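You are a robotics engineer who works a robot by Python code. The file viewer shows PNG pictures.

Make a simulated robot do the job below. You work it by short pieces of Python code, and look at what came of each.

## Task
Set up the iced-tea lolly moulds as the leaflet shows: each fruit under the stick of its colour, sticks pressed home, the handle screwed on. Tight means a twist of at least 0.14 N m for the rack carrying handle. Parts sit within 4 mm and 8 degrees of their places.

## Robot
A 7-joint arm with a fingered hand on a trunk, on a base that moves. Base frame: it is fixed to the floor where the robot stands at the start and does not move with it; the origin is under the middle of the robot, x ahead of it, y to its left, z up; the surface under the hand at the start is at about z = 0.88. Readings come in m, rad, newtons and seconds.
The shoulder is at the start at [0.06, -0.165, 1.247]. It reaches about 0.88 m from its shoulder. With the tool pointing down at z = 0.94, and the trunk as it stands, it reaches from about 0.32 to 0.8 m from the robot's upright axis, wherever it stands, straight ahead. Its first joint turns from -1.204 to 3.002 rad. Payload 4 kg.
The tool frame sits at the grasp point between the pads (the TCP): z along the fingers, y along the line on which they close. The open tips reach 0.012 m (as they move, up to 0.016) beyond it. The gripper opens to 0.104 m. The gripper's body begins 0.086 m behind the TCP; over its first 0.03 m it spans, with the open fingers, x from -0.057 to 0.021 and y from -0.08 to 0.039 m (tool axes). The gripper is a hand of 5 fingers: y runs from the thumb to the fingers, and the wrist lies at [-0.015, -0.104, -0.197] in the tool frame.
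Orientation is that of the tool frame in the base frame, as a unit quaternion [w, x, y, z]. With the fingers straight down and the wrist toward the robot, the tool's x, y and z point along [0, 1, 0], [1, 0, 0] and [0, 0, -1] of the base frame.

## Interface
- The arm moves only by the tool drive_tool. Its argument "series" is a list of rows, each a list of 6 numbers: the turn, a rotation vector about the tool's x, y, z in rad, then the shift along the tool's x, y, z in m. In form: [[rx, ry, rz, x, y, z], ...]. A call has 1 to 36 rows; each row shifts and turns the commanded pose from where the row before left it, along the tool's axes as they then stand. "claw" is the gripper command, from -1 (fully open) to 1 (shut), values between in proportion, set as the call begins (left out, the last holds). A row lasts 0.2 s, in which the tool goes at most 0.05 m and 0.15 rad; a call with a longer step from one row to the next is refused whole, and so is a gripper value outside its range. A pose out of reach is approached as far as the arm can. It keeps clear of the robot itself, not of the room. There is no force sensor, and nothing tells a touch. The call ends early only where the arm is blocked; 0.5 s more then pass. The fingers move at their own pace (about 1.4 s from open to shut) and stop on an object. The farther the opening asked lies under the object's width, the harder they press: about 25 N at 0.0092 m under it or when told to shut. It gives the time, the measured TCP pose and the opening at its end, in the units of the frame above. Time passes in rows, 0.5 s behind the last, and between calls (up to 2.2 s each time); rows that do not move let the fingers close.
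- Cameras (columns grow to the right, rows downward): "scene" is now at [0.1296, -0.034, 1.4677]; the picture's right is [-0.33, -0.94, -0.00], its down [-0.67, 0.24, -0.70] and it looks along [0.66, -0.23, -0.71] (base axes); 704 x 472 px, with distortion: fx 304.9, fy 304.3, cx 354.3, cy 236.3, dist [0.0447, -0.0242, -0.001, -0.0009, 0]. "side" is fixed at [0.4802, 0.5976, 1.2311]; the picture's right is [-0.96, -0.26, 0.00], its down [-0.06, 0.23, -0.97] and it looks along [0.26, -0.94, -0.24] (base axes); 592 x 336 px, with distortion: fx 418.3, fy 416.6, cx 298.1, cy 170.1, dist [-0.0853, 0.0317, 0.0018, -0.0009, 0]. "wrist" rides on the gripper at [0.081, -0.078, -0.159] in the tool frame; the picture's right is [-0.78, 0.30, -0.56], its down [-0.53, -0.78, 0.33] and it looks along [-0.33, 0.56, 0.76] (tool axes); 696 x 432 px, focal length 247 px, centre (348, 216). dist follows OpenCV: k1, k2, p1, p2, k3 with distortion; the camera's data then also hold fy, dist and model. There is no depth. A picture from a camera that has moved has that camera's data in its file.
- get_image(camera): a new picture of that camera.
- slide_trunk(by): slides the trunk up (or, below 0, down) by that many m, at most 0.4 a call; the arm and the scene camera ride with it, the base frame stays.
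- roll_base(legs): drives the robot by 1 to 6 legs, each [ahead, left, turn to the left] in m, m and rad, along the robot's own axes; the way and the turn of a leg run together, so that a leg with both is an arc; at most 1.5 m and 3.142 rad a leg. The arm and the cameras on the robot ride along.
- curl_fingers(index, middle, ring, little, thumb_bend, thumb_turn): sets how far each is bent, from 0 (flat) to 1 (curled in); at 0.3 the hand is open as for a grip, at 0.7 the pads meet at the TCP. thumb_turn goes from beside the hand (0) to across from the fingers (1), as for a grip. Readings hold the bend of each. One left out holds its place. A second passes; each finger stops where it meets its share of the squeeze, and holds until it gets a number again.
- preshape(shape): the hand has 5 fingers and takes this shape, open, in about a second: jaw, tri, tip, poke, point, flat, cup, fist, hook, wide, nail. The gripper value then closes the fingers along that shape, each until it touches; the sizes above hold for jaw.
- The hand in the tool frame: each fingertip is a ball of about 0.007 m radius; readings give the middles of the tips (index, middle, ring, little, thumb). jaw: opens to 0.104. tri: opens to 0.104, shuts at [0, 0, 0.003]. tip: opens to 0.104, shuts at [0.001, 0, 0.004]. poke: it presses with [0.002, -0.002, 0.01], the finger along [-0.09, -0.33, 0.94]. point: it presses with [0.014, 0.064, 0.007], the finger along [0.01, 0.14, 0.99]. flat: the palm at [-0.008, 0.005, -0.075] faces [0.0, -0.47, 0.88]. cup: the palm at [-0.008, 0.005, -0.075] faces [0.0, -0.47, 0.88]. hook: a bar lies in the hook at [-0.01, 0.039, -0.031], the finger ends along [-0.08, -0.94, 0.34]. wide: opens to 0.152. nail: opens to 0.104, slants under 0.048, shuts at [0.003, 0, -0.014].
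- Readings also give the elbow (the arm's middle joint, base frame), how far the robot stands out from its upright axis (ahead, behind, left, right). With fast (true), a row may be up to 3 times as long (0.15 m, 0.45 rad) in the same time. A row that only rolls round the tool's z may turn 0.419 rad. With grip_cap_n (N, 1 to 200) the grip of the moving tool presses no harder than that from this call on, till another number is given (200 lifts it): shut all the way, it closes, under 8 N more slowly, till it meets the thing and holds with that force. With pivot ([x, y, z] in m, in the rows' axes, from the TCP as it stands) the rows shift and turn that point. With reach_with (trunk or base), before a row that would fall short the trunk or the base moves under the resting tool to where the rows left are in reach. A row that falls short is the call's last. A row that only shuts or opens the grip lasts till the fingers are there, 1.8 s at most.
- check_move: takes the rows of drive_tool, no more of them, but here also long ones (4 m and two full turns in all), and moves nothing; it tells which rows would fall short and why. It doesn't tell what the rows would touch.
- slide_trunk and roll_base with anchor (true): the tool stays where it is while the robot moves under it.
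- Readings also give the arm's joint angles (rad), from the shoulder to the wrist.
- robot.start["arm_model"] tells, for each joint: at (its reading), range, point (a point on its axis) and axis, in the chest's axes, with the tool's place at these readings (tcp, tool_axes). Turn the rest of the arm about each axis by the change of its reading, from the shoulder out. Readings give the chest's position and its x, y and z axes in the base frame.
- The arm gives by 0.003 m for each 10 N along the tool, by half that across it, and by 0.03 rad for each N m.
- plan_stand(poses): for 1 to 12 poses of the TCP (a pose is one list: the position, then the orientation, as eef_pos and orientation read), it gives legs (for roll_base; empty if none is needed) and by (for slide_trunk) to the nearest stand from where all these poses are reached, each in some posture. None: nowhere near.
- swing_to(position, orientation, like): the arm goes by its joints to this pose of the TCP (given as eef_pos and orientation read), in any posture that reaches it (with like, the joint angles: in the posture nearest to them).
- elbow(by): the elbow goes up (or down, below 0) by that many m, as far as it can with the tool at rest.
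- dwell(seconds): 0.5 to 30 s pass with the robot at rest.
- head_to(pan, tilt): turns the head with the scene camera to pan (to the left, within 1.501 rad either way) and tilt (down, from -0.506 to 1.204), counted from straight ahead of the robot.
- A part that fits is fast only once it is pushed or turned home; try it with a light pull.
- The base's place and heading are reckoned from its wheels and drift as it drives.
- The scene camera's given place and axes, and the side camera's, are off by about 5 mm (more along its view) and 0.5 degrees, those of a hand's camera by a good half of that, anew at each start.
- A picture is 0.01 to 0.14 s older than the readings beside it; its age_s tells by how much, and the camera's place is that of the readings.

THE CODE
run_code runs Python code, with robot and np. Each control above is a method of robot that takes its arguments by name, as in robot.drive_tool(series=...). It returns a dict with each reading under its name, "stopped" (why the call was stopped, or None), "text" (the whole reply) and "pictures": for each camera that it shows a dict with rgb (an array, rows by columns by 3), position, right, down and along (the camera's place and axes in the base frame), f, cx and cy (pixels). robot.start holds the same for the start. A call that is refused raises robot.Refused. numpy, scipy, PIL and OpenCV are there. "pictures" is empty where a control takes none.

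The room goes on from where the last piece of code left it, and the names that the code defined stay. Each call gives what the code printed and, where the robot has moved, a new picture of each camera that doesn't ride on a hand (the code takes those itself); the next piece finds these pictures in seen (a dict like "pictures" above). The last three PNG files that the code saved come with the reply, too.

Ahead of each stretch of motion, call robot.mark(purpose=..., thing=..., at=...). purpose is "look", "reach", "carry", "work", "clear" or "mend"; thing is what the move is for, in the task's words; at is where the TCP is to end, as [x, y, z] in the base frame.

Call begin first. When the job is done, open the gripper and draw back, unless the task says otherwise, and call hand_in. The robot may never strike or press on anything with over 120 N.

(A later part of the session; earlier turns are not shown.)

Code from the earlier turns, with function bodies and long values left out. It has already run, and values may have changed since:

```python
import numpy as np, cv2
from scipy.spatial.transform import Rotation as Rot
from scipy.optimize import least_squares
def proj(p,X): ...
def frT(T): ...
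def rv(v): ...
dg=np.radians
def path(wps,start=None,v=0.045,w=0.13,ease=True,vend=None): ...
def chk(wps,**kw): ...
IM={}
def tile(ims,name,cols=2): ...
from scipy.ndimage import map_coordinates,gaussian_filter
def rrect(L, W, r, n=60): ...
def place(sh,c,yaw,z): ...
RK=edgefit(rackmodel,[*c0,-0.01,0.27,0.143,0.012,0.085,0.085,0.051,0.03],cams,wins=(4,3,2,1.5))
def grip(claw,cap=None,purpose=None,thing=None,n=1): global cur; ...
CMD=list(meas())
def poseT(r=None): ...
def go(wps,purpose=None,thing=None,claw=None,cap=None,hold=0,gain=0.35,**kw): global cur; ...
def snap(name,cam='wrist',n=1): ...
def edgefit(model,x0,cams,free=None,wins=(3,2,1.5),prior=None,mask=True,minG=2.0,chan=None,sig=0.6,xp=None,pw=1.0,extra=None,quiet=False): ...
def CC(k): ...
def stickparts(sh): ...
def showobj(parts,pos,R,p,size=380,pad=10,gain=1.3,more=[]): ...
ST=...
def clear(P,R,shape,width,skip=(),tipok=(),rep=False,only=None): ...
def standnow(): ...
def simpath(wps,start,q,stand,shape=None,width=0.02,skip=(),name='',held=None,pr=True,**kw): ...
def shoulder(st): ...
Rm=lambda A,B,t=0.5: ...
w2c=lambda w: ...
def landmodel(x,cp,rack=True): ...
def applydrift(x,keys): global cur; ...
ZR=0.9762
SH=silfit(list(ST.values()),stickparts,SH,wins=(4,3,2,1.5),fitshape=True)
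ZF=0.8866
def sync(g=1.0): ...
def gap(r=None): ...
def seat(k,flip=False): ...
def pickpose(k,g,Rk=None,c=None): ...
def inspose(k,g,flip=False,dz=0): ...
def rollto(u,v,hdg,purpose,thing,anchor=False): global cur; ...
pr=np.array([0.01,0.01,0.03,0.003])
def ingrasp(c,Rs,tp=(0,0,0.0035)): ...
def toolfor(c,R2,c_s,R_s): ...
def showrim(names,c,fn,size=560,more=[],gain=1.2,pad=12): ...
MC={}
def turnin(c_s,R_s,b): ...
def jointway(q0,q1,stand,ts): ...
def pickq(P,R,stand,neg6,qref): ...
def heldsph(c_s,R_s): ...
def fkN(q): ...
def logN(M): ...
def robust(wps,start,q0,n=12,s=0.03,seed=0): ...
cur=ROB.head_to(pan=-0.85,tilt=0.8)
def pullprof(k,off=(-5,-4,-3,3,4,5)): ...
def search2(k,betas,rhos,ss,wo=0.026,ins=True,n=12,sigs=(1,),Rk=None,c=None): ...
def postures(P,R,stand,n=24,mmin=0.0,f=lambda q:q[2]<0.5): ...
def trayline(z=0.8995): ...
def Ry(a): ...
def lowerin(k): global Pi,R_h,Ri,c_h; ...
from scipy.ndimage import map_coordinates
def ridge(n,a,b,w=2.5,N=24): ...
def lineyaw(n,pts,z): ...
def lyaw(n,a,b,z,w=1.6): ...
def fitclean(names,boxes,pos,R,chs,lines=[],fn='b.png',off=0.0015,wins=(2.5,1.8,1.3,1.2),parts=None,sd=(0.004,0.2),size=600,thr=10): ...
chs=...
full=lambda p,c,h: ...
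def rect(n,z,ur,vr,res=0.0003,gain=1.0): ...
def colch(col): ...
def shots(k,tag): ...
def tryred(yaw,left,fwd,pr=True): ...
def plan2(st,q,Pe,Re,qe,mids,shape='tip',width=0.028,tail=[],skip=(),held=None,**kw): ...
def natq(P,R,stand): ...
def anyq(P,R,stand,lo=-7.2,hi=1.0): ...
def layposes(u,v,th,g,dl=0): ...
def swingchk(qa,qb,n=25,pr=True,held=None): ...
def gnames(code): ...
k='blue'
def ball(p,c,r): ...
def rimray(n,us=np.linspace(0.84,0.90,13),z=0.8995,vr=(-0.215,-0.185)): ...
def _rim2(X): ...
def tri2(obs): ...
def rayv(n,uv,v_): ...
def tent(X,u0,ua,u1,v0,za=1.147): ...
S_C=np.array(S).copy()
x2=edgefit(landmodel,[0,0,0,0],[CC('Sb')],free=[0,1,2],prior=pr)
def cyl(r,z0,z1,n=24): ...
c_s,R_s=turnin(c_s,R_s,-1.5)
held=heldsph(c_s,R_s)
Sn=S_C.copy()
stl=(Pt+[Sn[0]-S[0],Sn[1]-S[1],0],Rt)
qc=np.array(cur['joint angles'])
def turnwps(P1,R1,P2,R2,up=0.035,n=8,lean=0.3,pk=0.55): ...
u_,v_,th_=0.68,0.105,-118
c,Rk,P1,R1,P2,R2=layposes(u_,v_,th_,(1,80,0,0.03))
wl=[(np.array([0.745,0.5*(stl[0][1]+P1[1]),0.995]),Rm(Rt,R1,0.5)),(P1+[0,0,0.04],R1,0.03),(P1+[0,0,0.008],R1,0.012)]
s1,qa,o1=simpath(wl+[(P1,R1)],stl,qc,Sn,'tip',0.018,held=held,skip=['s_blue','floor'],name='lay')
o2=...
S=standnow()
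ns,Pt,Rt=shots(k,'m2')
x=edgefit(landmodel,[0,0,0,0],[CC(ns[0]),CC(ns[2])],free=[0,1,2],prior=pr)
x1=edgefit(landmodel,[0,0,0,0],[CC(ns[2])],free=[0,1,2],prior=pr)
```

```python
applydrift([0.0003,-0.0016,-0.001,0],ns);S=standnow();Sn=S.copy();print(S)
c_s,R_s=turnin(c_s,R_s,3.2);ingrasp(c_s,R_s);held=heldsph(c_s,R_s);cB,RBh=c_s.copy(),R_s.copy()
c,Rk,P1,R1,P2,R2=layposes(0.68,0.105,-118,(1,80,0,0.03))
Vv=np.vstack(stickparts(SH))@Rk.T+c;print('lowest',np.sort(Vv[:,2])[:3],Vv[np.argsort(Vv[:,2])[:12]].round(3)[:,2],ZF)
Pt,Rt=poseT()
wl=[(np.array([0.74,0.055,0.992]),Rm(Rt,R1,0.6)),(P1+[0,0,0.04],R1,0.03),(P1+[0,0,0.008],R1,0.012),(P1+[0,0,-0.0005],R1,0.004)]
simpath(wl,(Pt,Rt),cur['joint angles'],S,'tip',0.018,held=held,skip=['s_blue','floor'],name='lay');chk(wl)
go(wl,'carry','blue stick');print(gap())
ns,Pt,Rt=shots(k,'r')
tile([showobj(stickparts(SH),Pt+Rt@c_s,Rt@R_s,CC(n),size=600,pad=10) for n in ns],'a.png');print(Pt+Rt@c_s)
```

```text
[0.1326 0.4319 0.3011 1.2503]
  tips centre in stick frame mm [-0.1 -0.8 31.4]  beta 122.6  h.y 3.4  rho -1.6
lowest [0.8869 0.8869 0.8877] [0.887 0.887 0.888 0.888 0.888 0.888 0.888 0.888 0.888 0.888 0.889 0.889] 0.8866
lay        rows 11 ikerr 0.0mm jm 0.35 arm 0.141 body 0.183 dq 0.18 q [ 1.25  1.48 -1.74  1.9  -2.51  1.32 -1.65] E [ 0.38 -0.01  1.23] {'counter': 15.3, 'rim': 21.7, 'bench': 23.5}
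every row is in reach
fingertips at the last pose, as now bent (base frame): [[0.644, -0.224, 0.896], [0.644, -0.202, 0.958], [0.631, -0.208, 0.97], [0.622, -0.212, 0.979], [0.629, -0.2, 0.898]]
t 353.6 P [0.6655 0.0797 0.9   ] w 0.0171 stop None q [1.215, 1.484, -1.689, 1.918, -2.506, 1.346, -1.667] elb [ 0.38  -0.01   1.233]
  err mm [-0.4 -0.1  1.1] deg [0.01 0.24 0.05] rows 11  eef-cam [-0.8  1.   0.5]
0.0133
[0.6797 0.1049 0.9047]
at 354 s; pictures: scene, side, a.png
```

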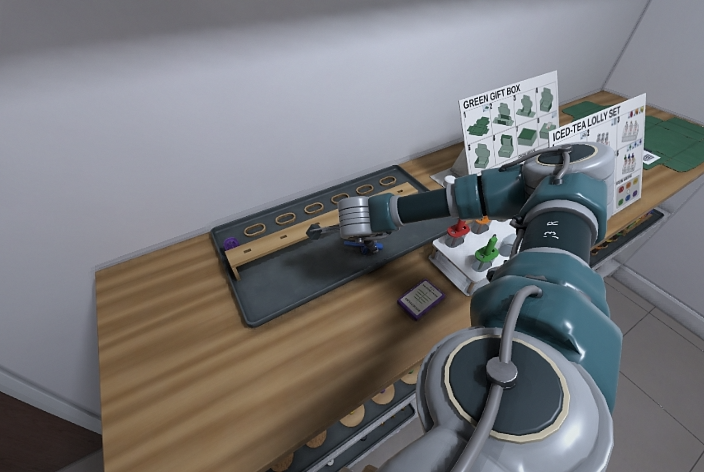

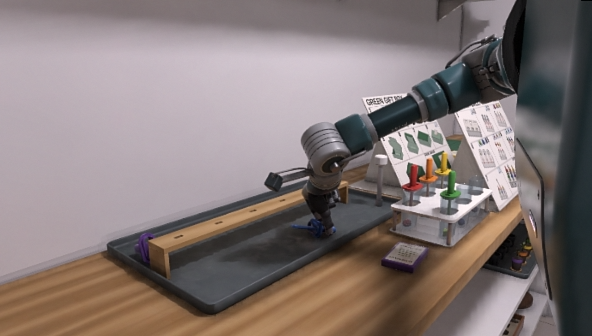

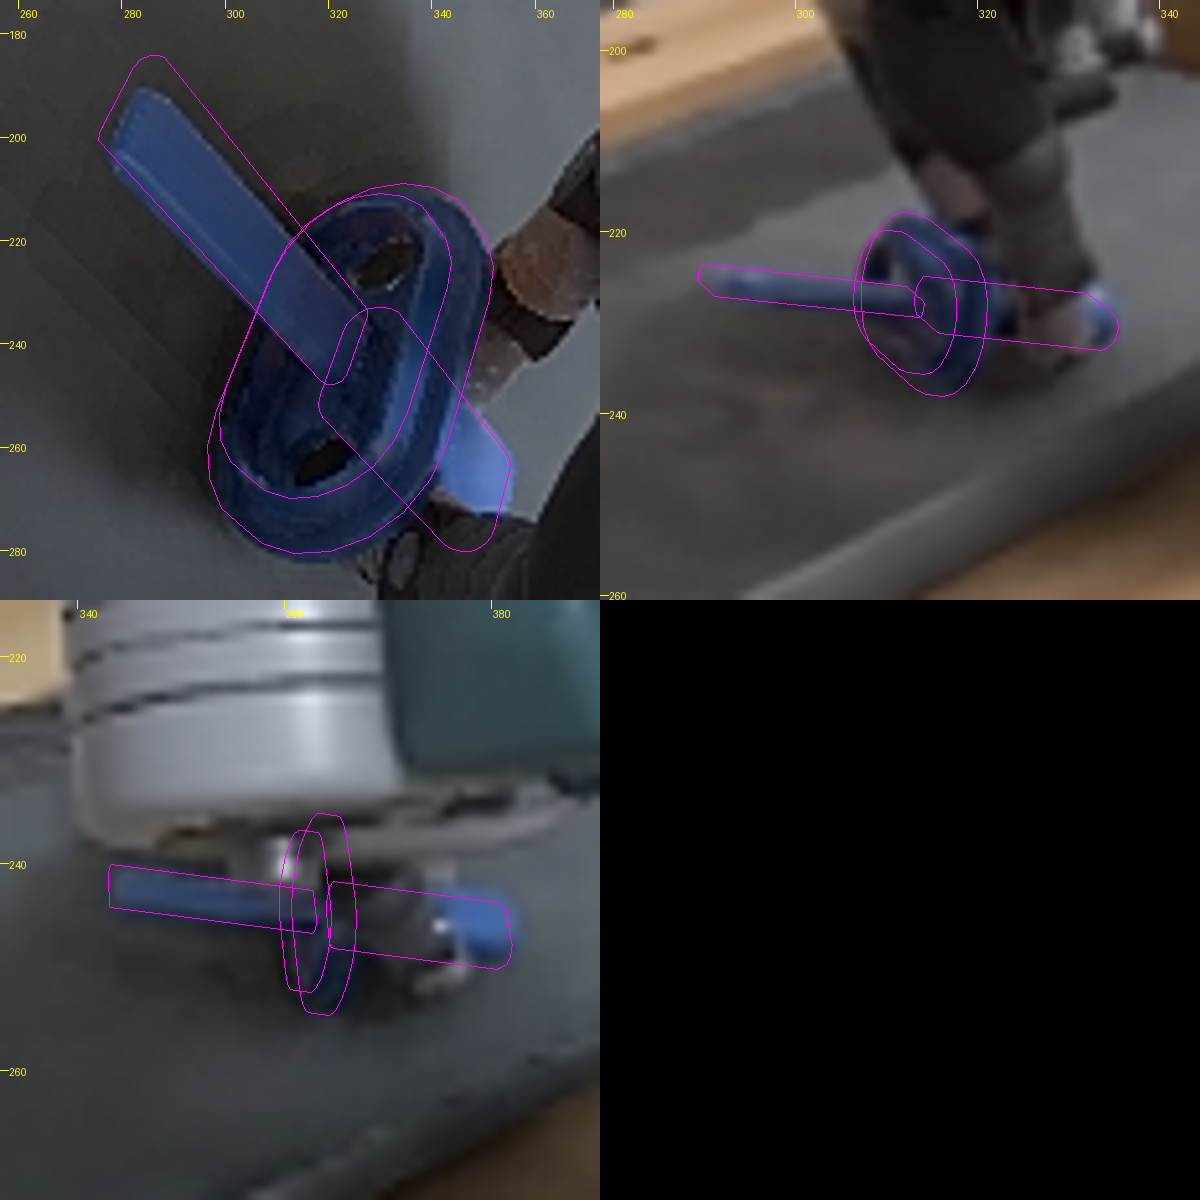

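```python
grip(w2c(0.028),purpose='clear',thing='blue stick')
ns,Pt,Rt=shots(k,'s')
bxb=[[(270,180,345,290,'blue')],[(285,215,321,240,'blue')],[(340,238,368,258,'blue'),(376,238,386,252,'blue')]]
p2,R2=c.copy(),Rk.copy()
for it in range(2): p2,R2=fitclean(ns,bxb,p2,R2,chs,fn='a.png',thr=10,sd=(np.array([0.006,0.006,0.0005]),0.15),wins=(4,2.5,1.5,1.2))
print(p2,R2.round(3),np.degrees(np.arctan2(R2[1,2],R2[0,2])),np.degrees(np.arcsin(R2[2,2])))
```

```text
t 355.9 P [0.6659 0.0795 0.9003] w 0.0303 stop None q [1.215, 1.484, -1.689, 1.916, -2.505, 1.346, -1.669] elb [ 0.38  -0.01   1.233]
  tips [[-0.0008, 0.0206, 0.0034], [-0.0088, -0.004, -0.0476], [-0.0248, -0.0061, -0.0549], [-0.0357, -0.0078, -0.0624], [0.0001, -0.0205, 0.0025]] [0.59, 0.93, 0.95, 0.96, 0.59, 1.0]
n [179, 74, 87] med 0.16 offs [-0.   0.   0.2 -0.1 -0.4 -1. ] bias [-0.33 -0.09 -0.28] sd [0.  0.2 0.2 0.2 0.3 0.1]
n [180, 73, 86] med 0.16 offs [-0.   0.   0.6 -0.2 -0.5 -1. ] bias [-0.28 -0.08 -0.28] sd [0.  0.2 0.2 0.2 0.3 0.1]
[0.678  0.1042 0.904 ] [[ 0.906 -0.14  -0.4  ]
 [-0.422 -0.227 -0.878]
 [ 0.032  0.964 -0.265]] -114.48442535082074 -15.33940553279724
at 356 s; pictures: scene, side, a.png
```

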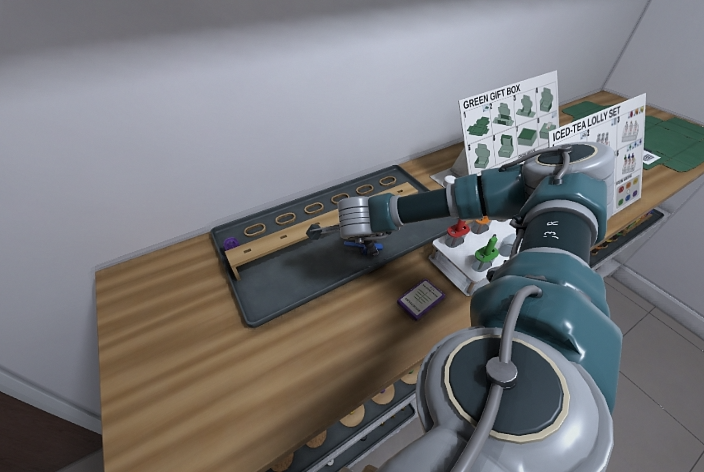

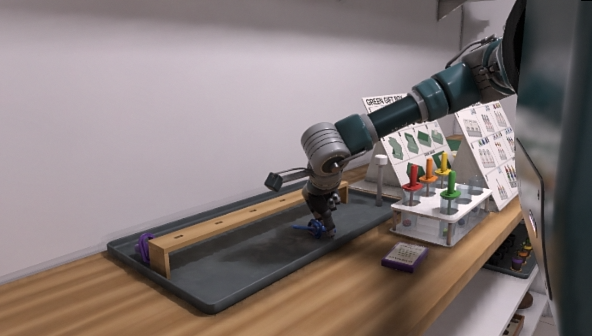

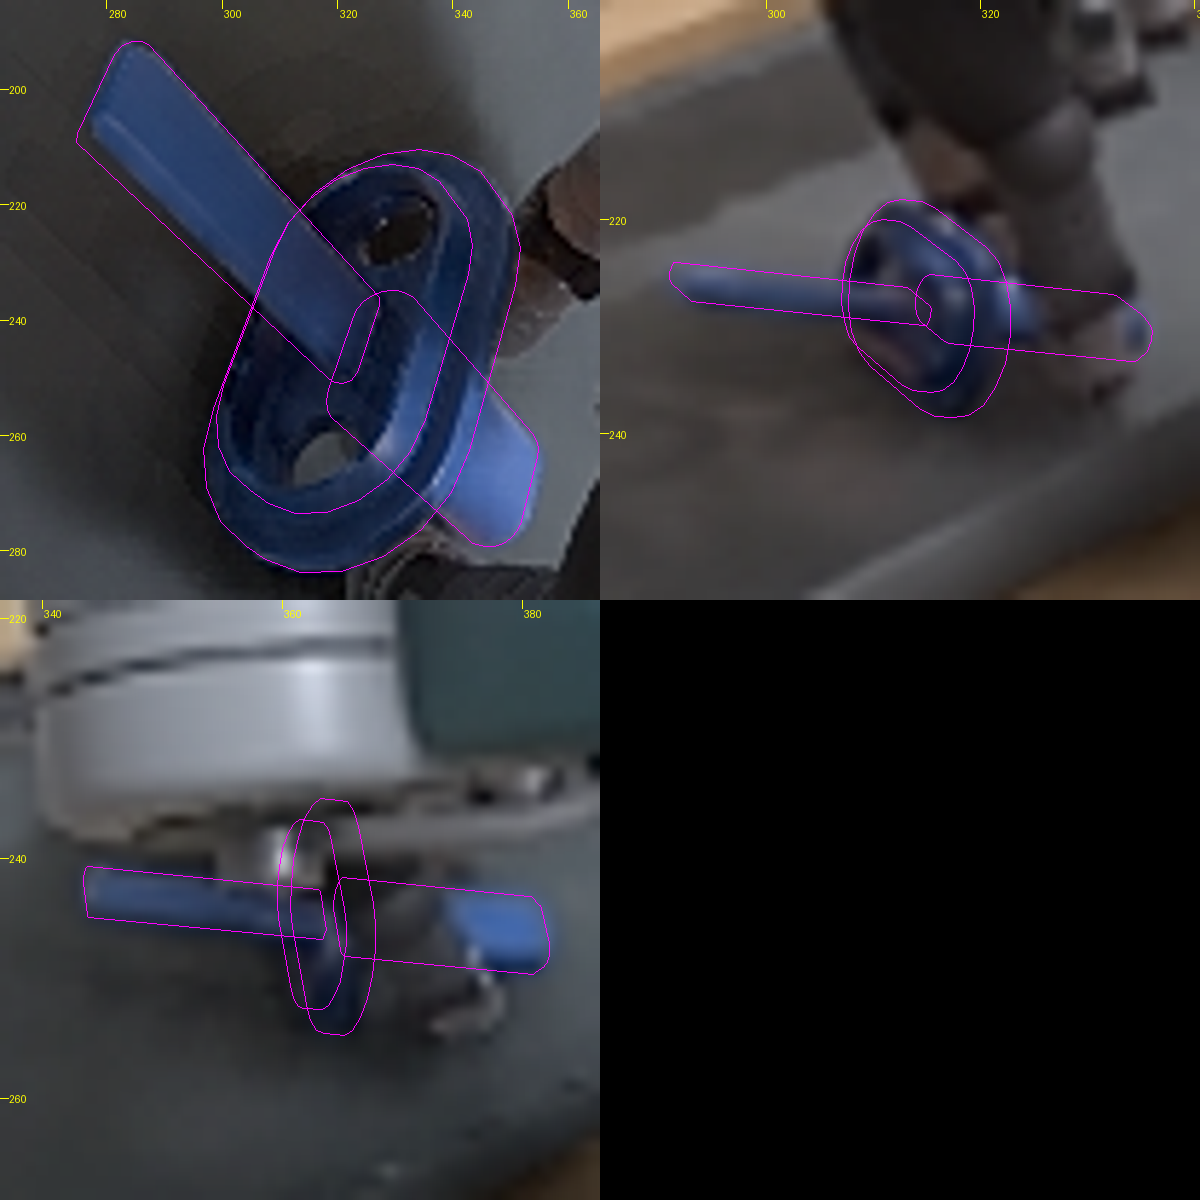

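```python
cb5=p2.copy();Rb5=R2@rv([0,0,dg(-1.2)]);ST[k][0],ST[k][1]=cb5.copy(),Rb5.copy();print(Rb5.round(3))
P1,R1=poseT();qc=np.array(cur['joint angles'])
for be in (76,80,84):
    P2,R2_=pickpose(k,(1,be,0,0.03),Rb5,cb5)
    w_=turnwps(P1,R1,P2,R2_,lean=0.3,pk=0.5)
    simpath(w_,(P1,R1),qc,S,'tip',0.028,skip=['floor'],name='b%d'%be,w=0.145)
    Pi_,Ri_2=inspose(k,(1,be,0,0.03));print('   ',clear(P2,R2_,'tip',0.028,rep=True),clear(Pi_,Ri_2,'tip',0.028,rep=True,skip=['s_blue']))
```

```text
[[ 0.909 -0.121 -0.4  ]
 [-0.417 -0.236 -0.878]
 [ 0.012  0.964 -0.265]]
b76        rows 27 ikerr 0.0mm jm 0.08 arm 0.071 body 0.178 dq 0.12 q [ 0.97  1.26 -1.31  0.85 -0.9   1.77  0.05] E [0.43 0.02 1.19] {'s_blue': 2.4, 'handle': 8.0, 'rim': 10.7}
    {'floor': np.float64(1.3), 'counter': np.float64(5.4), 's_blue': np.float64(5.5), 'handle': np.float64(8.0), 'rim': np.float64(10.7)} {'cups': np.float64(22.0), 's_green': np.float64(34.5), 'rack': np.float64(36.2), 's_orange': np.float64(64.9), 's_yellow': np.float64(77.5)}
b80        rows 27 ikerr 0.0mm jm 0.10 arm 0.078 body 0.179 dq 0.12 q [ 0.99  1.26 -1.32  0.88 -0.96  1.76  0.12] E [0.43 0.02 1.19] {'s_blue': 2.4, 'rim': 11.4, 'counter': 14.8}
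    {'floor': np.float64(1.3), 'counter': np.float64(5.4), 's_blue': np.float64(5.5), 'rim': np.float64(11.4), 'handle': np.float64(15.7)} {'cups': np.float64(22.0), 'rack': np.float64(31.8), 's_green': np.float64(33.7), 's_orange': np.float64(65.0), 's_yellow': np.float64(77.5)}
b84        rows 27 ikerr 0.0mm jm 0.11 arm 0.085 body 0.179 dq 0.12 q [ 1.02  1.26 -1.33  0.91 -1.01  1.76  0.19] E [0.43 0.03 1.19] {'s_blue': 2.4, 'rim': 12.0, 'counter': 15.3}
    {'floor': np.float64(1.4), 'counter': np.float64(5.5), 's_blue': np.float64(5.5), 'rim': np.float64(12.0), 'handle': np.float64(25.6)} {'cups': np.float64(21.5), 'rack': np.float64(27.4), 's_green': np.float64(33.0), 's_orange': np.float64(65.0), 'counter': np.float64(76.6)}
at 356 s; pictures: none, as the robot has not moved
```

```python
gB=(1,80,0,0.029);P2,R2_=pickpose(k,gB,Rb5,cb5)
w_=turnwps(P1,R1,P2,R2_,lean=0.3,pk=0.5)[:-1]
w_[-1]=(P2+[0,0,0.018],R2_)
simpath(w_,(P1,R1),qc,S,'tip',0.028,skip=['floor'],name='turn',w=0.145);chk(w_)
go(w_,'reach','blue stick',w=0.145)
ns,Pt,Rt=shots(k,'t')
tile([showobj(stickparts(SH),cb5,Rb5,CC(n),size=600,pad=10) for n in ns],'a.png')
```

```text
turn       rows 24 ikerr 0.0mm jm 0.10 arm 0.088 body 0.180 dq 0.12 q [ 1.02  1.29 -1.31  0.92 -0.96  1.78  0.16] E [0.43 0.02 1.2 ] {'s_blue': 2.4, 'counter': 18.5, 'rim': 19.1}
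every row is in reach
fingertips at the last pose, as now bent (base frame): [[0.623, -0.195, 0.914], [0.628, -0.223, 0.965], [0.639, -0.218, 0.978], [0.644, -0.214, 0.989], [0.65, -0.228, 0.915]]
t 361.3 P [0.6661 0.0769 0.9187] w 0.0303 stop None q [1.028, 1.306, -1.314, 0.953, -0.96, 1.773, 0.173] elb [0.421 0.015 1.2  ]
  err mm [ 0.4 -0.6  1.3] deg [ 0.14  0.03 -0.14] rows 24  eef-cam [-0.2  0.  -0.3]
at 361 s; pictures: scene, side, a.png
```

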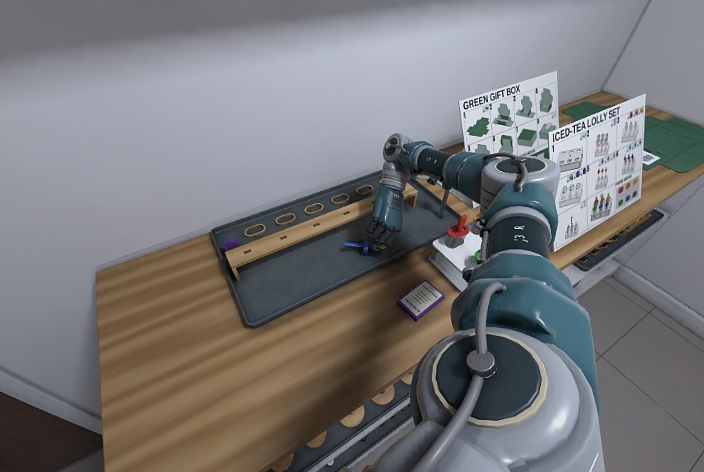

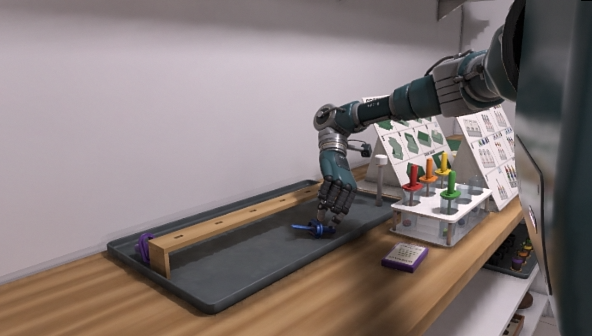

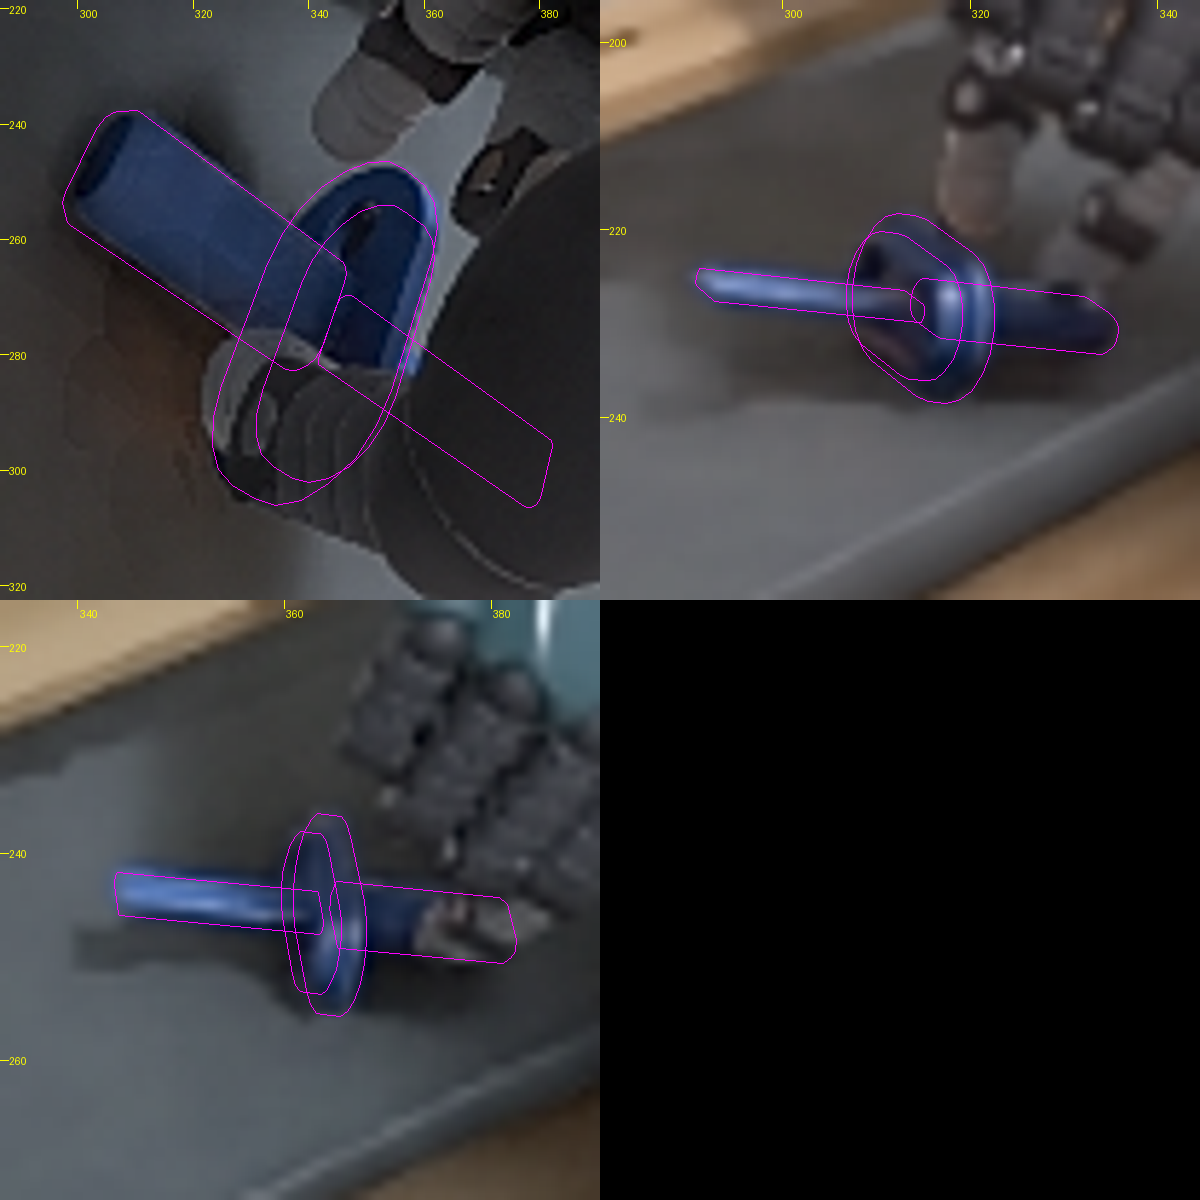

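```python
sync(1.0)
P2b=P2+Rb5[:,1]*-0.001
go([(P2b+[0,0,0.005],R2_,0.01),(P2b,R2_,0.004)],'reach','blue stick')
snap('Wb'+k,n=2);Pt,Rt=IM['Wb'+k]['pose'];tips=np.array(cur['fingertips'])[[0,4]]@Rt.T+Pt;print(((tips-cb5)@Rb5*1e3).round(1),Pt,CMD[0],P2b)
showobj(stickparts(SH),cb5,Rb5,CC('Wb'+k),size=600,pad=15).save('a.png')
```

```text
t 362.4 P [0.6671 0.076  0.8976] w 0.0303 stop None q [0.995, 1.278, -1.321, 0.915, -0.956, 1.747, 0.138] elb [0.427 0.022 1.192]
  err mm [ 1.  -1.  -0.7] deg [0.17 0.   0.02] rows 4  eef-cam [ 0.4 -1.4 -0.5]
[[-19.7  -1.1  28.7]
 [ 21.4  -0.4  29.7]] [0.6666 0.077  0.8981] [0.6663 0.0773 0.8983] [0.6659 0.0777 0.8985]
at 362 s; pictures: scene, side, a.png
```

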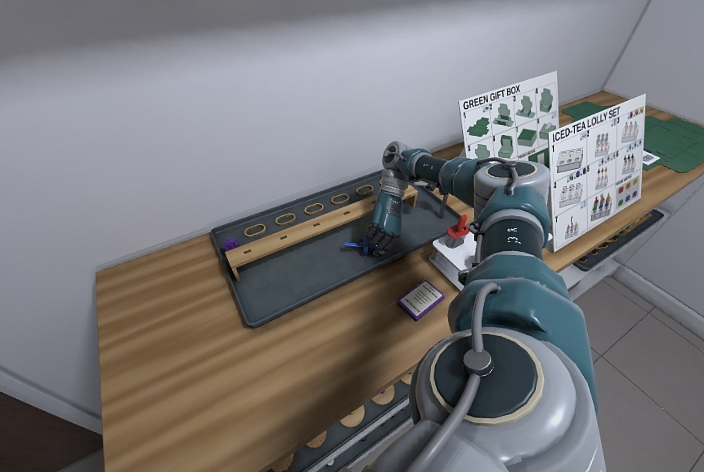

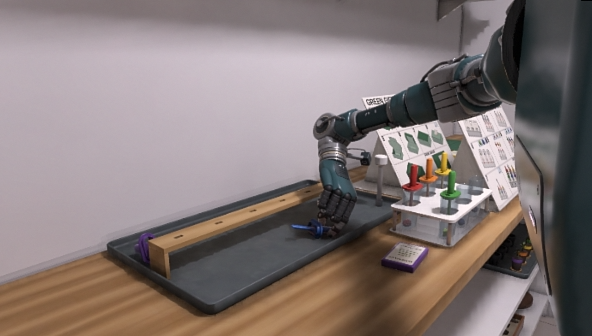

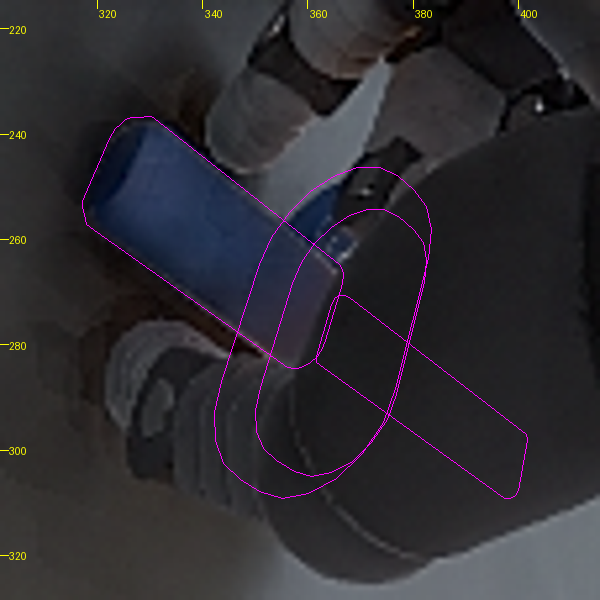

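```python
P0,R0_=poseT();P1=P0-Rb5[:,0]*0.0004
go([(P1,R0_,0.004)],'reach','blue stick',claw=1,cap=11,hold=5,gain=0);print(gap(),np.round(cur['fingertips'],4)[[0,4]])
ns,Pt,Rt=shots(k,'g')
bxb=[[(310,230,362,285,'blue')],[(285,215,321,240,'blue')],[(340,232,368,258,'blue')]]
p2,R2=fitclean(ns,bxb,cb5,Rb5,chs,fn='a.png',thr=10,sd=(np.array([0.003,0.003,0.0005]),0.1),wins=(3,2,1.5,1.2))
print(p2-cb5,np.degrees(Rot.from_matrix(R2@Rb5.T).as_rotvec()))
R2f=R2 if (Rt.T@R2)[1,0]<0 else R2@rv([0,0,np.pi])
c_s,R_s=Rt.T@(p2-Pt),Rt.T@R2f;ingrasp(c_s,R_s);print(R_s.round(3))
```

```text
t 364.9 P [0.6667 0.0769 0.9   ] w 0.0126 stop None q [0.995, 1.276, -1.319, 0.913, -0.956, 1.751, 0.136] elb [0.427 0.022 1.192]
  err mm [ 0.6 -0.1  1.1] deg [0.19 0.06 0.03] rows 6  eef-cam [ 0.4 -0.9  1.2]
0.0121 [[-0.0005  0.0139  0.0038]
 [-0.0007 -0.0125  0.0027]]
n [51, 82, 82] med 0.10 offs [ 0.   0.   0.2 -0.1  0.4 -0.2] bias [-0.46 -0.1  -0.28] sd [0.2 0.3 0.2 0.4 0.9 0.4]
[0.0001 0.     0.0005] [-0.4799 -0.9364 -1.5071]
  tips centre in stick frame mm [ 0.8 -1.2 29.2]  beta 79.8  h.y 1.2  rho 1.5
[[ 0.015 -0.177  0.984]
 [-0.999  0.026  0.02 ]
 [-0.03  -0.984 -0.177]]
at 365 s; pictures: scene, side, a.png
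```

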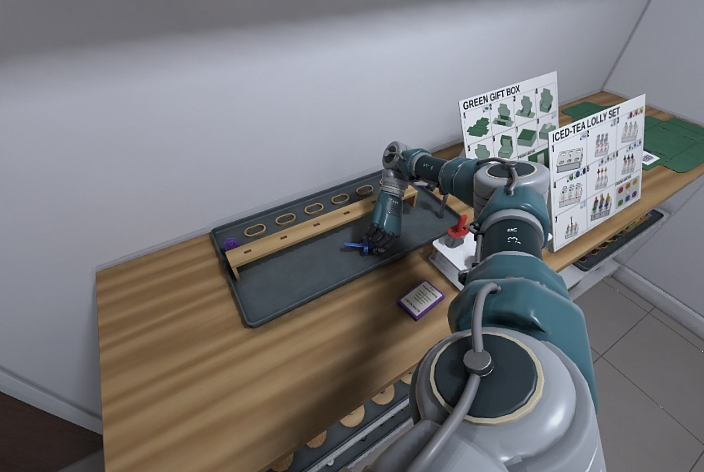

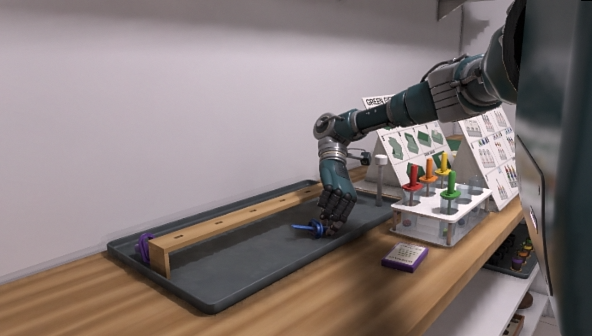

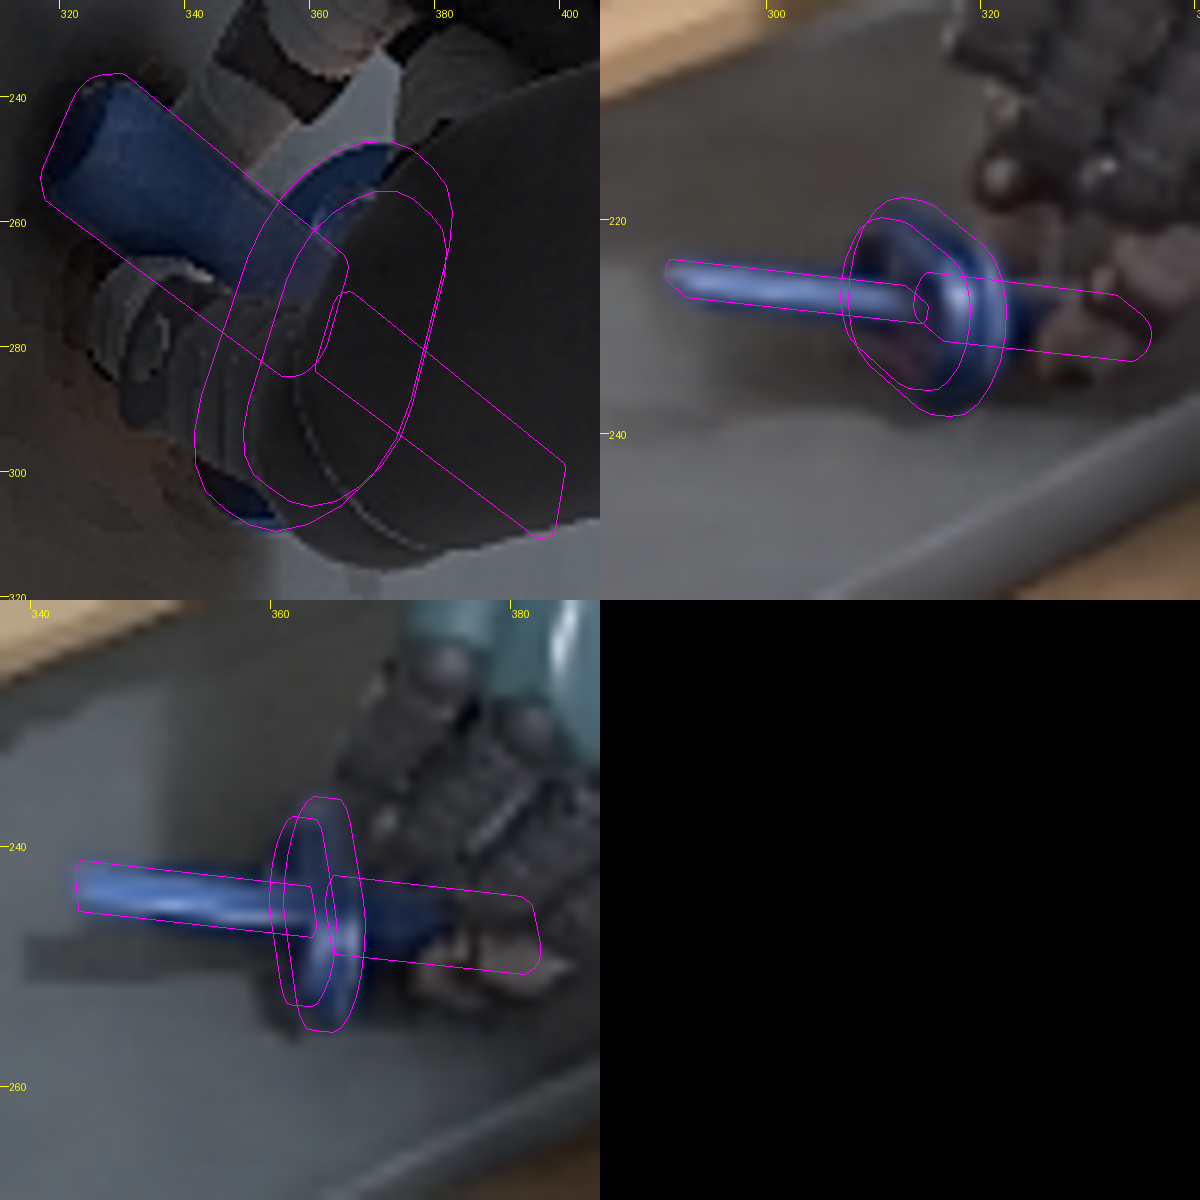

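```python
held=heldsph(c_s,R_s);MC[k]=seat(k)[0].copy();print(MC[k])
Pi,Ri=toolfor(MC[k],seat(k)[1],c_s,R_s);Hh=Pi+[0,0,0.063]
P0,R0_=poseT();qc=np.array(cur['joint angles'])
lift=[(P0+[0,0,0.012],R0_,0.008),(P0+[-0.003,0.003,0.04],R0_,0.025)]
s1,q1_,o=simpath(lift,(P0,R0_),qc,S)
qe=pickq(Hh,Ri,S,True,np.array([0.4,1.95,-2.0,1.9,-0.85,-1.45,-1.6]));print(qe)
for p,r in jointway(q1_,qe,S,[0.25,0.5,0.75]): print(p.round(3),r[:,2].round(2),r[:,1].round(2))
cands=[]
for seed in (0,1,2):
    w=plan2(s1,q1_,Hh,Ri,qe,[(0.63,0.05,1.03),(0.56,-0.02,1.12),(0.49,-0.11,1.13)],width=0.014,held=held,skip=['s_blue'],tail=[(Pi,Ri)],seed=seed,iters=18)
    s2,q2,o=simpath(lift+w,(P0,R0_),qc,S,'tip',0.014,held=held,skip=['s_blue','floor','counter'],name='carry');robust(lift+w+[(Pi,Ri)],(P0,R0_),qc);cands.append((w,o))
```

```text
[ 0.4632 -0.1538  0.9762]
           rows 4 ikerr 0.0mm jm 0.21 arm 0.078 body 0.179 dq 0.05 q [ 1.05  1.33 -1.3   0.98 -0.96  1.8   0.2 ] E [0.42 0.01 1.21] {}
[ 0.3845  2.1466 -1.9906  2.0452 -0.8131 -1.3853 -1.6723]
[0.684 0.019 0.858] [ 0.65  0.28 -0.7 ] [-0.76  0.25 -0.6 ]
[ 0.652 -0.059  0.856] [ 0.88  0.21 -0.43] [-0.39 -0.19 -0.9 ]
[ 0.571 -0.126  0.931] [ 0.96  0.14 -0.25] [-0.07 -0.73 -0.68]
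tplan cost 1.261 qend [ 0.45  1.94 -2.1   1.93 -0.77 -1.49 -1.68] margin 0.25 path [[0.658, 0.071, 0.976], [0.654, 0.052, 1.01], [0.644, 0.011, 1.065], [0.636, -0.035, 1.094], [0.613, -0.09, 1.11], [0.578, -0.127, 1.12], [0.526, -0.145, 1.106], [0.461, -0.153, 1.069]]
carry      rows 30 ikerr 0.0mm jm 0.21 arm 0.078 body 0.138 dq 0.15 q [ 0.38  2.14 -1.99  2.05 -0.81 -1.39 -1.67] E [ 0.26 -0.01  1.41] {'cups': 11.2, 'rim': 15.8, 'handle': 16.6}
robust q range [ 0.35  1.92 -2.18  1.91 -0.81 -1.51 -1.7   0.2 ] [ 0.59  1.95 -2.02  1.94 -0.73 -1.45 -1.66  0.23]
tplan cost 1.243 qend [ 0.25  1.91 -1.97  1.93 -0.72 -1.54 -1.62] margin 0.24 path [[0.668, 0.062, 0.983], [0.659, 0.04, 1.02], [0.628, 0.005, 1.073], [0.598, -0.032, 1.099], [0.566, -0.081, 1.115], [0.538, -0.118, 1.125], [0.504, -0.14, 1.11], [0.461, -0.153, 1.069]]
carry      rows 30 ikerr 0.0mm jm 0.21 arm 0.078 body 0.136 dq 0.23 q [ 0.16  2.1  -1.88  2.05 -0.75 -1.48 -1.58] E [ 0.3 -0.   1.4] {'cups': 11.2, 'rim': 15.8, 'handle': 16.6}
robust q range [ 0.11  1.89 -2.03  1.91 -0.75 -1.57 -1.63  0.2 ] [ 0.34  1.91 -1.85  1.94 -0.67 -1.52 -1.59  0.23]
tplan cost 1.213 qend [ 0.51  1.95 -2.13  1.93 -0.78 -1.47 -1.7 ] margin 0.25 path [[0.654, 0.052, 0.979], [0.643, 0.029, 1.012], [0.621, -0.001, 1.063], [0.605, -0.031, 1.089], [0.58, -0.078, 1.106], [0.551, -0.116, 1.119], [0.511, -0.14, 1.107], [0.461, -0.153, 1.069]]
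carry      rows 30 ikerr 0.0mm jm 0.21 arm 0.078 body 0.138 dq 0.20 q [ 0.42  2.15 -2.01  2.05 -0.82 -1.37 -1.69] E [ 0.25 -0.01  1.41] {'cups': 11.2, 'rim': 15.7, 'handle': 16.6}
robust q range [ 0.39  1.93 -2.21  1.91 -0.82 -1.5  -1.72  0.2 ] [ 0.63  1.97 -2.04  1.94 -0.74 -1.43 -1.67  0.23]
at 365 s; pictures: none, as the robot has not moved
```

```python
w=cands[2][0]
go(lift,'carry','blue stick');print(gap());snap('Wl'+k,n=1)
assert gap()>0.0105 and not cur['stopped']
chk(w);go(w,'carry','blue stick');print(gap())
ns,Pt,Rt=shots(k,'h')
tile([showobj(stickparts(SH),Pt+Rt@c_s,Rt@R_s,CC(n),size=600,pad=8) for n in ns],'a.png')
showrim(ns,MC[k],'b.png',size=600)
```

```text
t 366.2 P [0.6637 0.079  0.9392] w 0.0144 stop None q [1.045, 1.344, -1.29, 1.021, -0.962, 1.789, 0.225] elb [0.413 0.009 1.209]
  err mm [ 0.2 -1.   0.1] deg [-0.03 -0.1  -0.02] rows 4  eef-cam [ 1.2 -1.   1.6]
0.0132
every row is in reach
fingertips at the last pose, as now bent (base frame): [[0.35, -0.347, 1.069], [0.301, -0.305, 1.071], [0.293, -0.299, 1.056], [0.288, -0.295, 1.045], [0.361, -0.321, 1.068]]
t 372.0 P [ 0.4584 -0.1517  1.0696] w 0.0146 stop None q [0.358, 2.14, -1.988, 2.065, -0.808, -1.426, -1.677] elb [ 0.259 -0.007  1.408]
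  err mm [-2.7  0.5  0. ] deg [-0.46 -0.13  0.02] rows 27  eef-cam [0.3 1.3 1.1]
0.0126
at 372 s; pictures: scene, side, a.png, b.png
```

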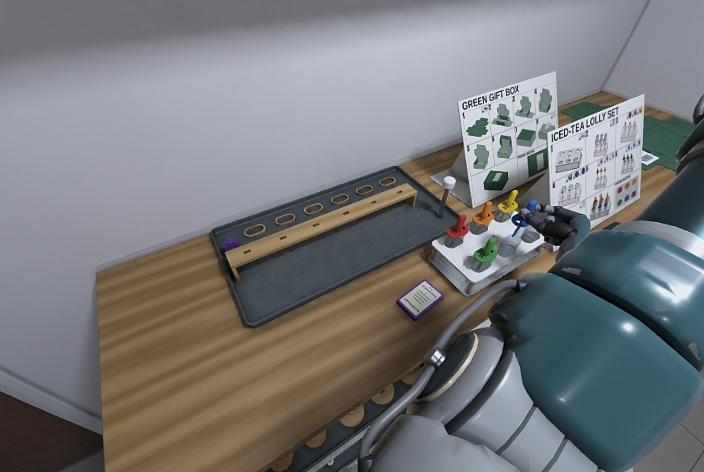

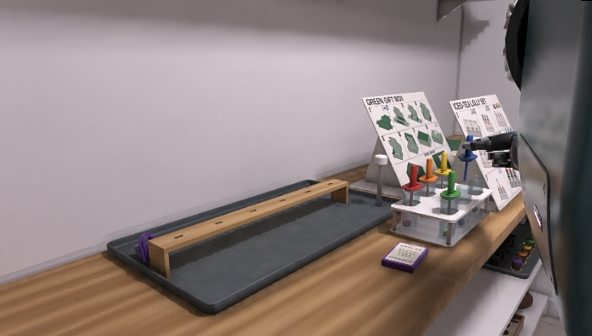

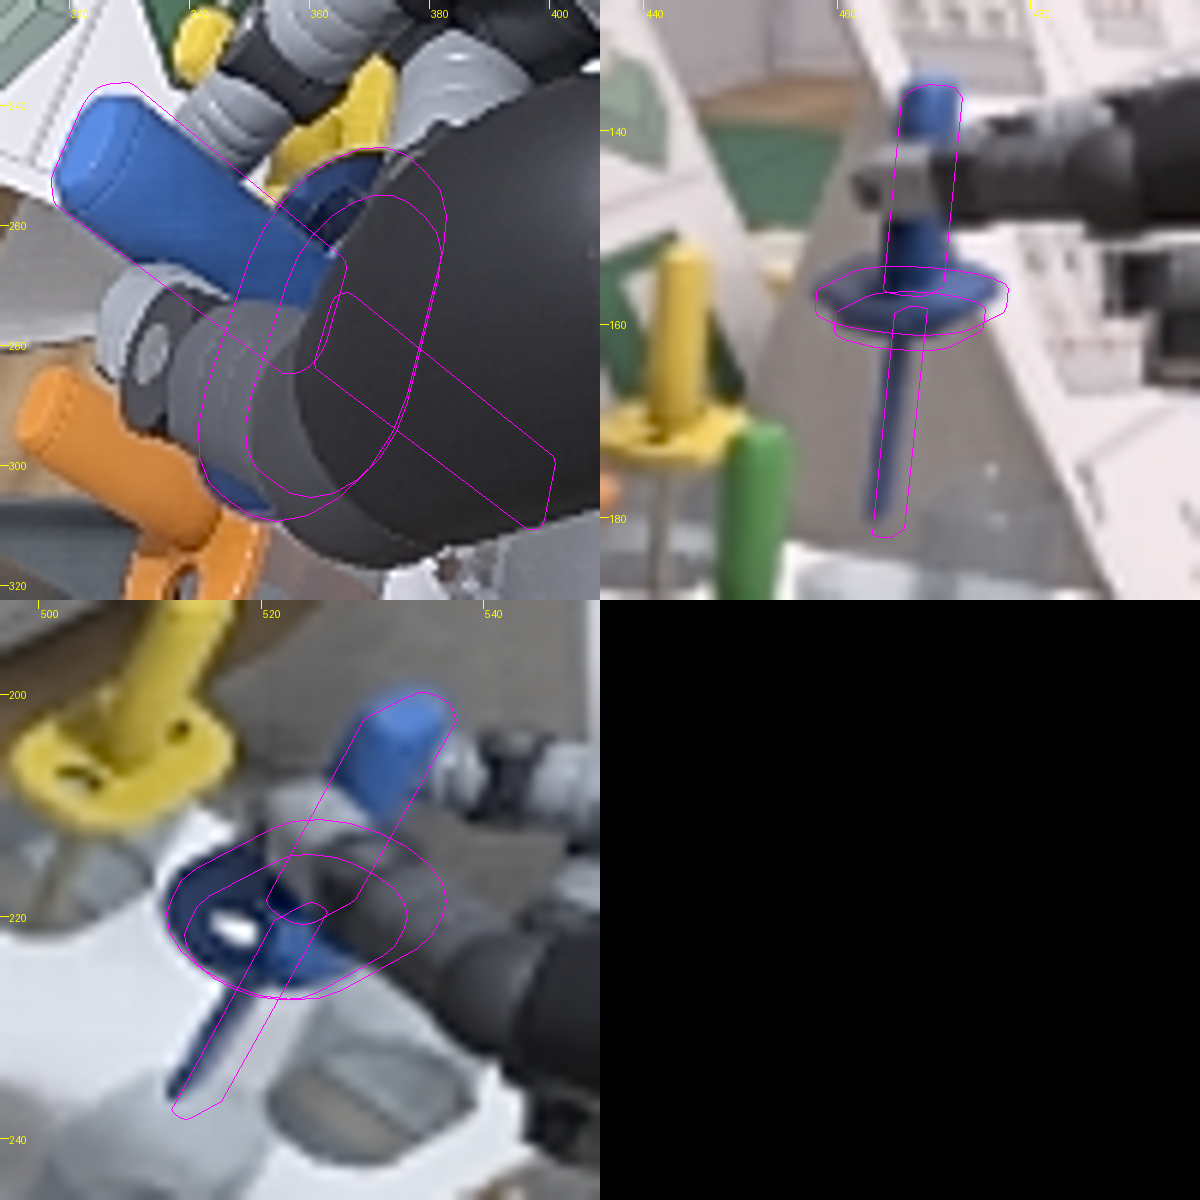

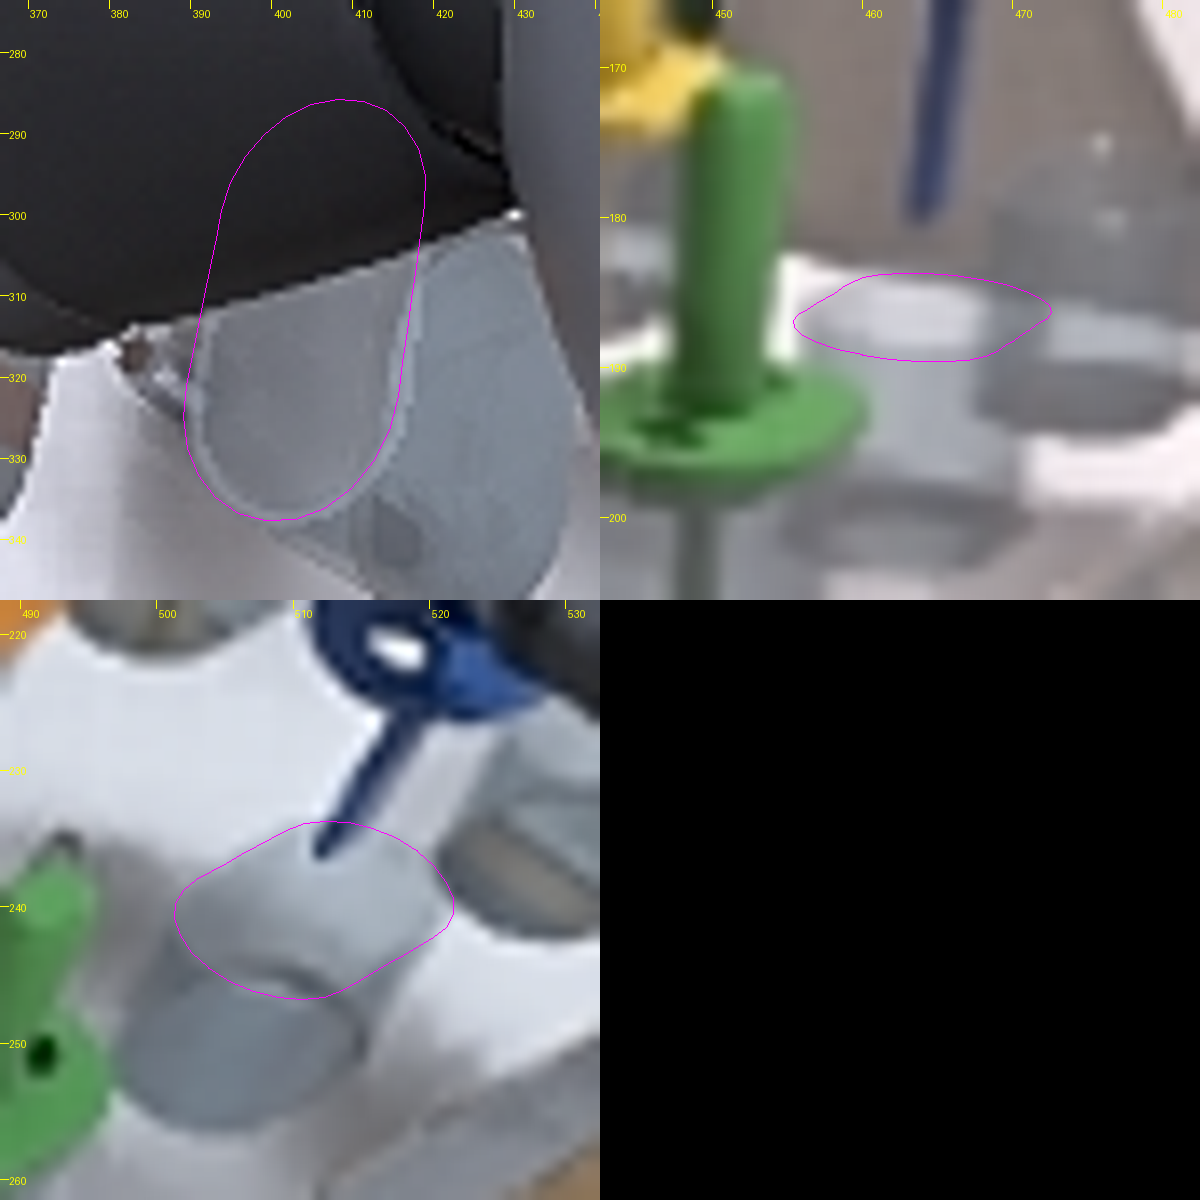

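```python
chs['b2']=lambda a:(a[...,2].astype(float)-a[...,0])*1.2-a.astype(float).mean(2)*0.25
bxh=[[(312,232,337,263,'blue'),(337,238,353,256,'blue'),(353,243,372,258,'blue'),(341,301,353,312,'blue')],
     [(463,131,476,140.5,'blue'),(455,152.5,481,164,'blue'),(460,164,470,178,'blue')],
     [(524,197,538,206,'blue'),(509,213.5,519,228,'lum'),(521.5,224,527,229,'lum'),(510,228.5,521,235,'lum')]]
p2,R2=Pt+Rt@c_s,Rt@R_s
for it in range(2): p2,R2=fitclean(ns,bxh,p2,R2,chs,fn='a.png',thr=10,sd=(0.004,0.15),wins=(3,2,1.5,1.2))
print(((p2-MC[k])*1e3).round(1),np.degrees(Rot.from_matrix(R2@seat(k)[1].T).as_rotvec()).round(1));c2_,R2_=Rt.T@(p2-Pt),Rt.T@R2;ingrasp(c2_,R2_)
def rimfit(n,m0,rows,l=0.051,w=0.029,fn=None,free=(0,1)):
    p=CC(n);g_=gaussian_filter(p['rgb'].astype(float).mean(2),0.5);x=np.zeros(4)
    def pts(x):
        P,N=place(rrect(l-0.0017,w-0.0017,(w-0.0017)/2-1e-4,96),np.array([m0[0]+x[0],m0[1]+x[1],0]),RK[3]+x[2],ZR);return P,N
    for it in range(3):
        P,N=pts(x);uv=proj(p,frT(P));n2=proj(p,frT(P+1e-4*N))-uv;t2=np.roll(uv,-1,0)-np.roll(uv,1,0);nn=np.c_[t2[:,1],-t2[:,0]];nn/=np.linalg.norm(nn,axis=1,keepdims=True)+1e-9
        use=rows(uv);s=np.arange(-2.2,2.21,0.05);q=uv[:,None]+s[None,:,None]*nn[:,None];sm=lambda q:map_coordinates(g_,[q[...,1],q[...,0]],order=3)
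        r=2*sm(q)-sm(q+1.6*nn[:,None])-sm(q-1.6*nn[:,None]);j=r.argmax(1);use&=(j>0)&(j<len(s)-1)&(r.max(1)>4);tq=uv+s[j][:,None]*nn
        def f(y):
            xx=x.copy();xx[list(free)]=y;return ((proj(p,frT(pts(xx)[0]))-tq)*nn).sum(1)[use]
        o=least_squares(f,x[list(free)],loss='soft_l1',f_scale=0.3,x_scale=0.001);x[list(free)]=o.x
    print('rim n',use.sum(),'med %.2f'%np.median(np.abs(o.fun)),(x*[1e3,1e3,57,1]).round(1));return np.array([m0[0]+x[0],m0[1]+x[1],ZR])
below=lambda uv:uv[:,1]>316-(uv[:,0]-385)*0.3
mW=rimfit(ns[0],MC[k],below);rimfit(ns[0],MC[k],below,free=(0,1,2));print(mW)
print('green check',rimfit('Whgreen',MC['green'],below))
showrim(ns,mW,'b.png',size=600)
```

```text
n [91, 110, 92] med 0.13 offs [ 0.   0.  -0.1 -2.  -0.9 -0.7] bias [-0.32 -0.17 -0.22] sd [0.3 0.2 0.2 0.1 0.1 0.6]
n [91, 110, 92] med 0.13 offs [ 0.   0.  -0.1 -2.  -0.9 -0.7] bias [-0.32 -0.17 -0.22] sd [0.3 0.2 0.2 0.1 0.1 0.6]
[-0.8  0.8 63.6] [-0.6 -1.9  1. ]
  tips centre in stick frame mm [ 0.  -1.1 28.6]  beta 78.0  h.y 0.9  rho 2.5
rim n 49 med 0.11 [-1.3  0.4  0.   0. ]
rim n 49 med 0.11 [-1.1  0.5  1.1  0. ]
[ 0.4619 -0.1534  0.9762]
rim n 40 med 0.07 [-1.   0.4  0.   0. ]
green check [ 0.4632 -0.0687  0.9762]
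at 372 s; pictures: a.png, b.png
```

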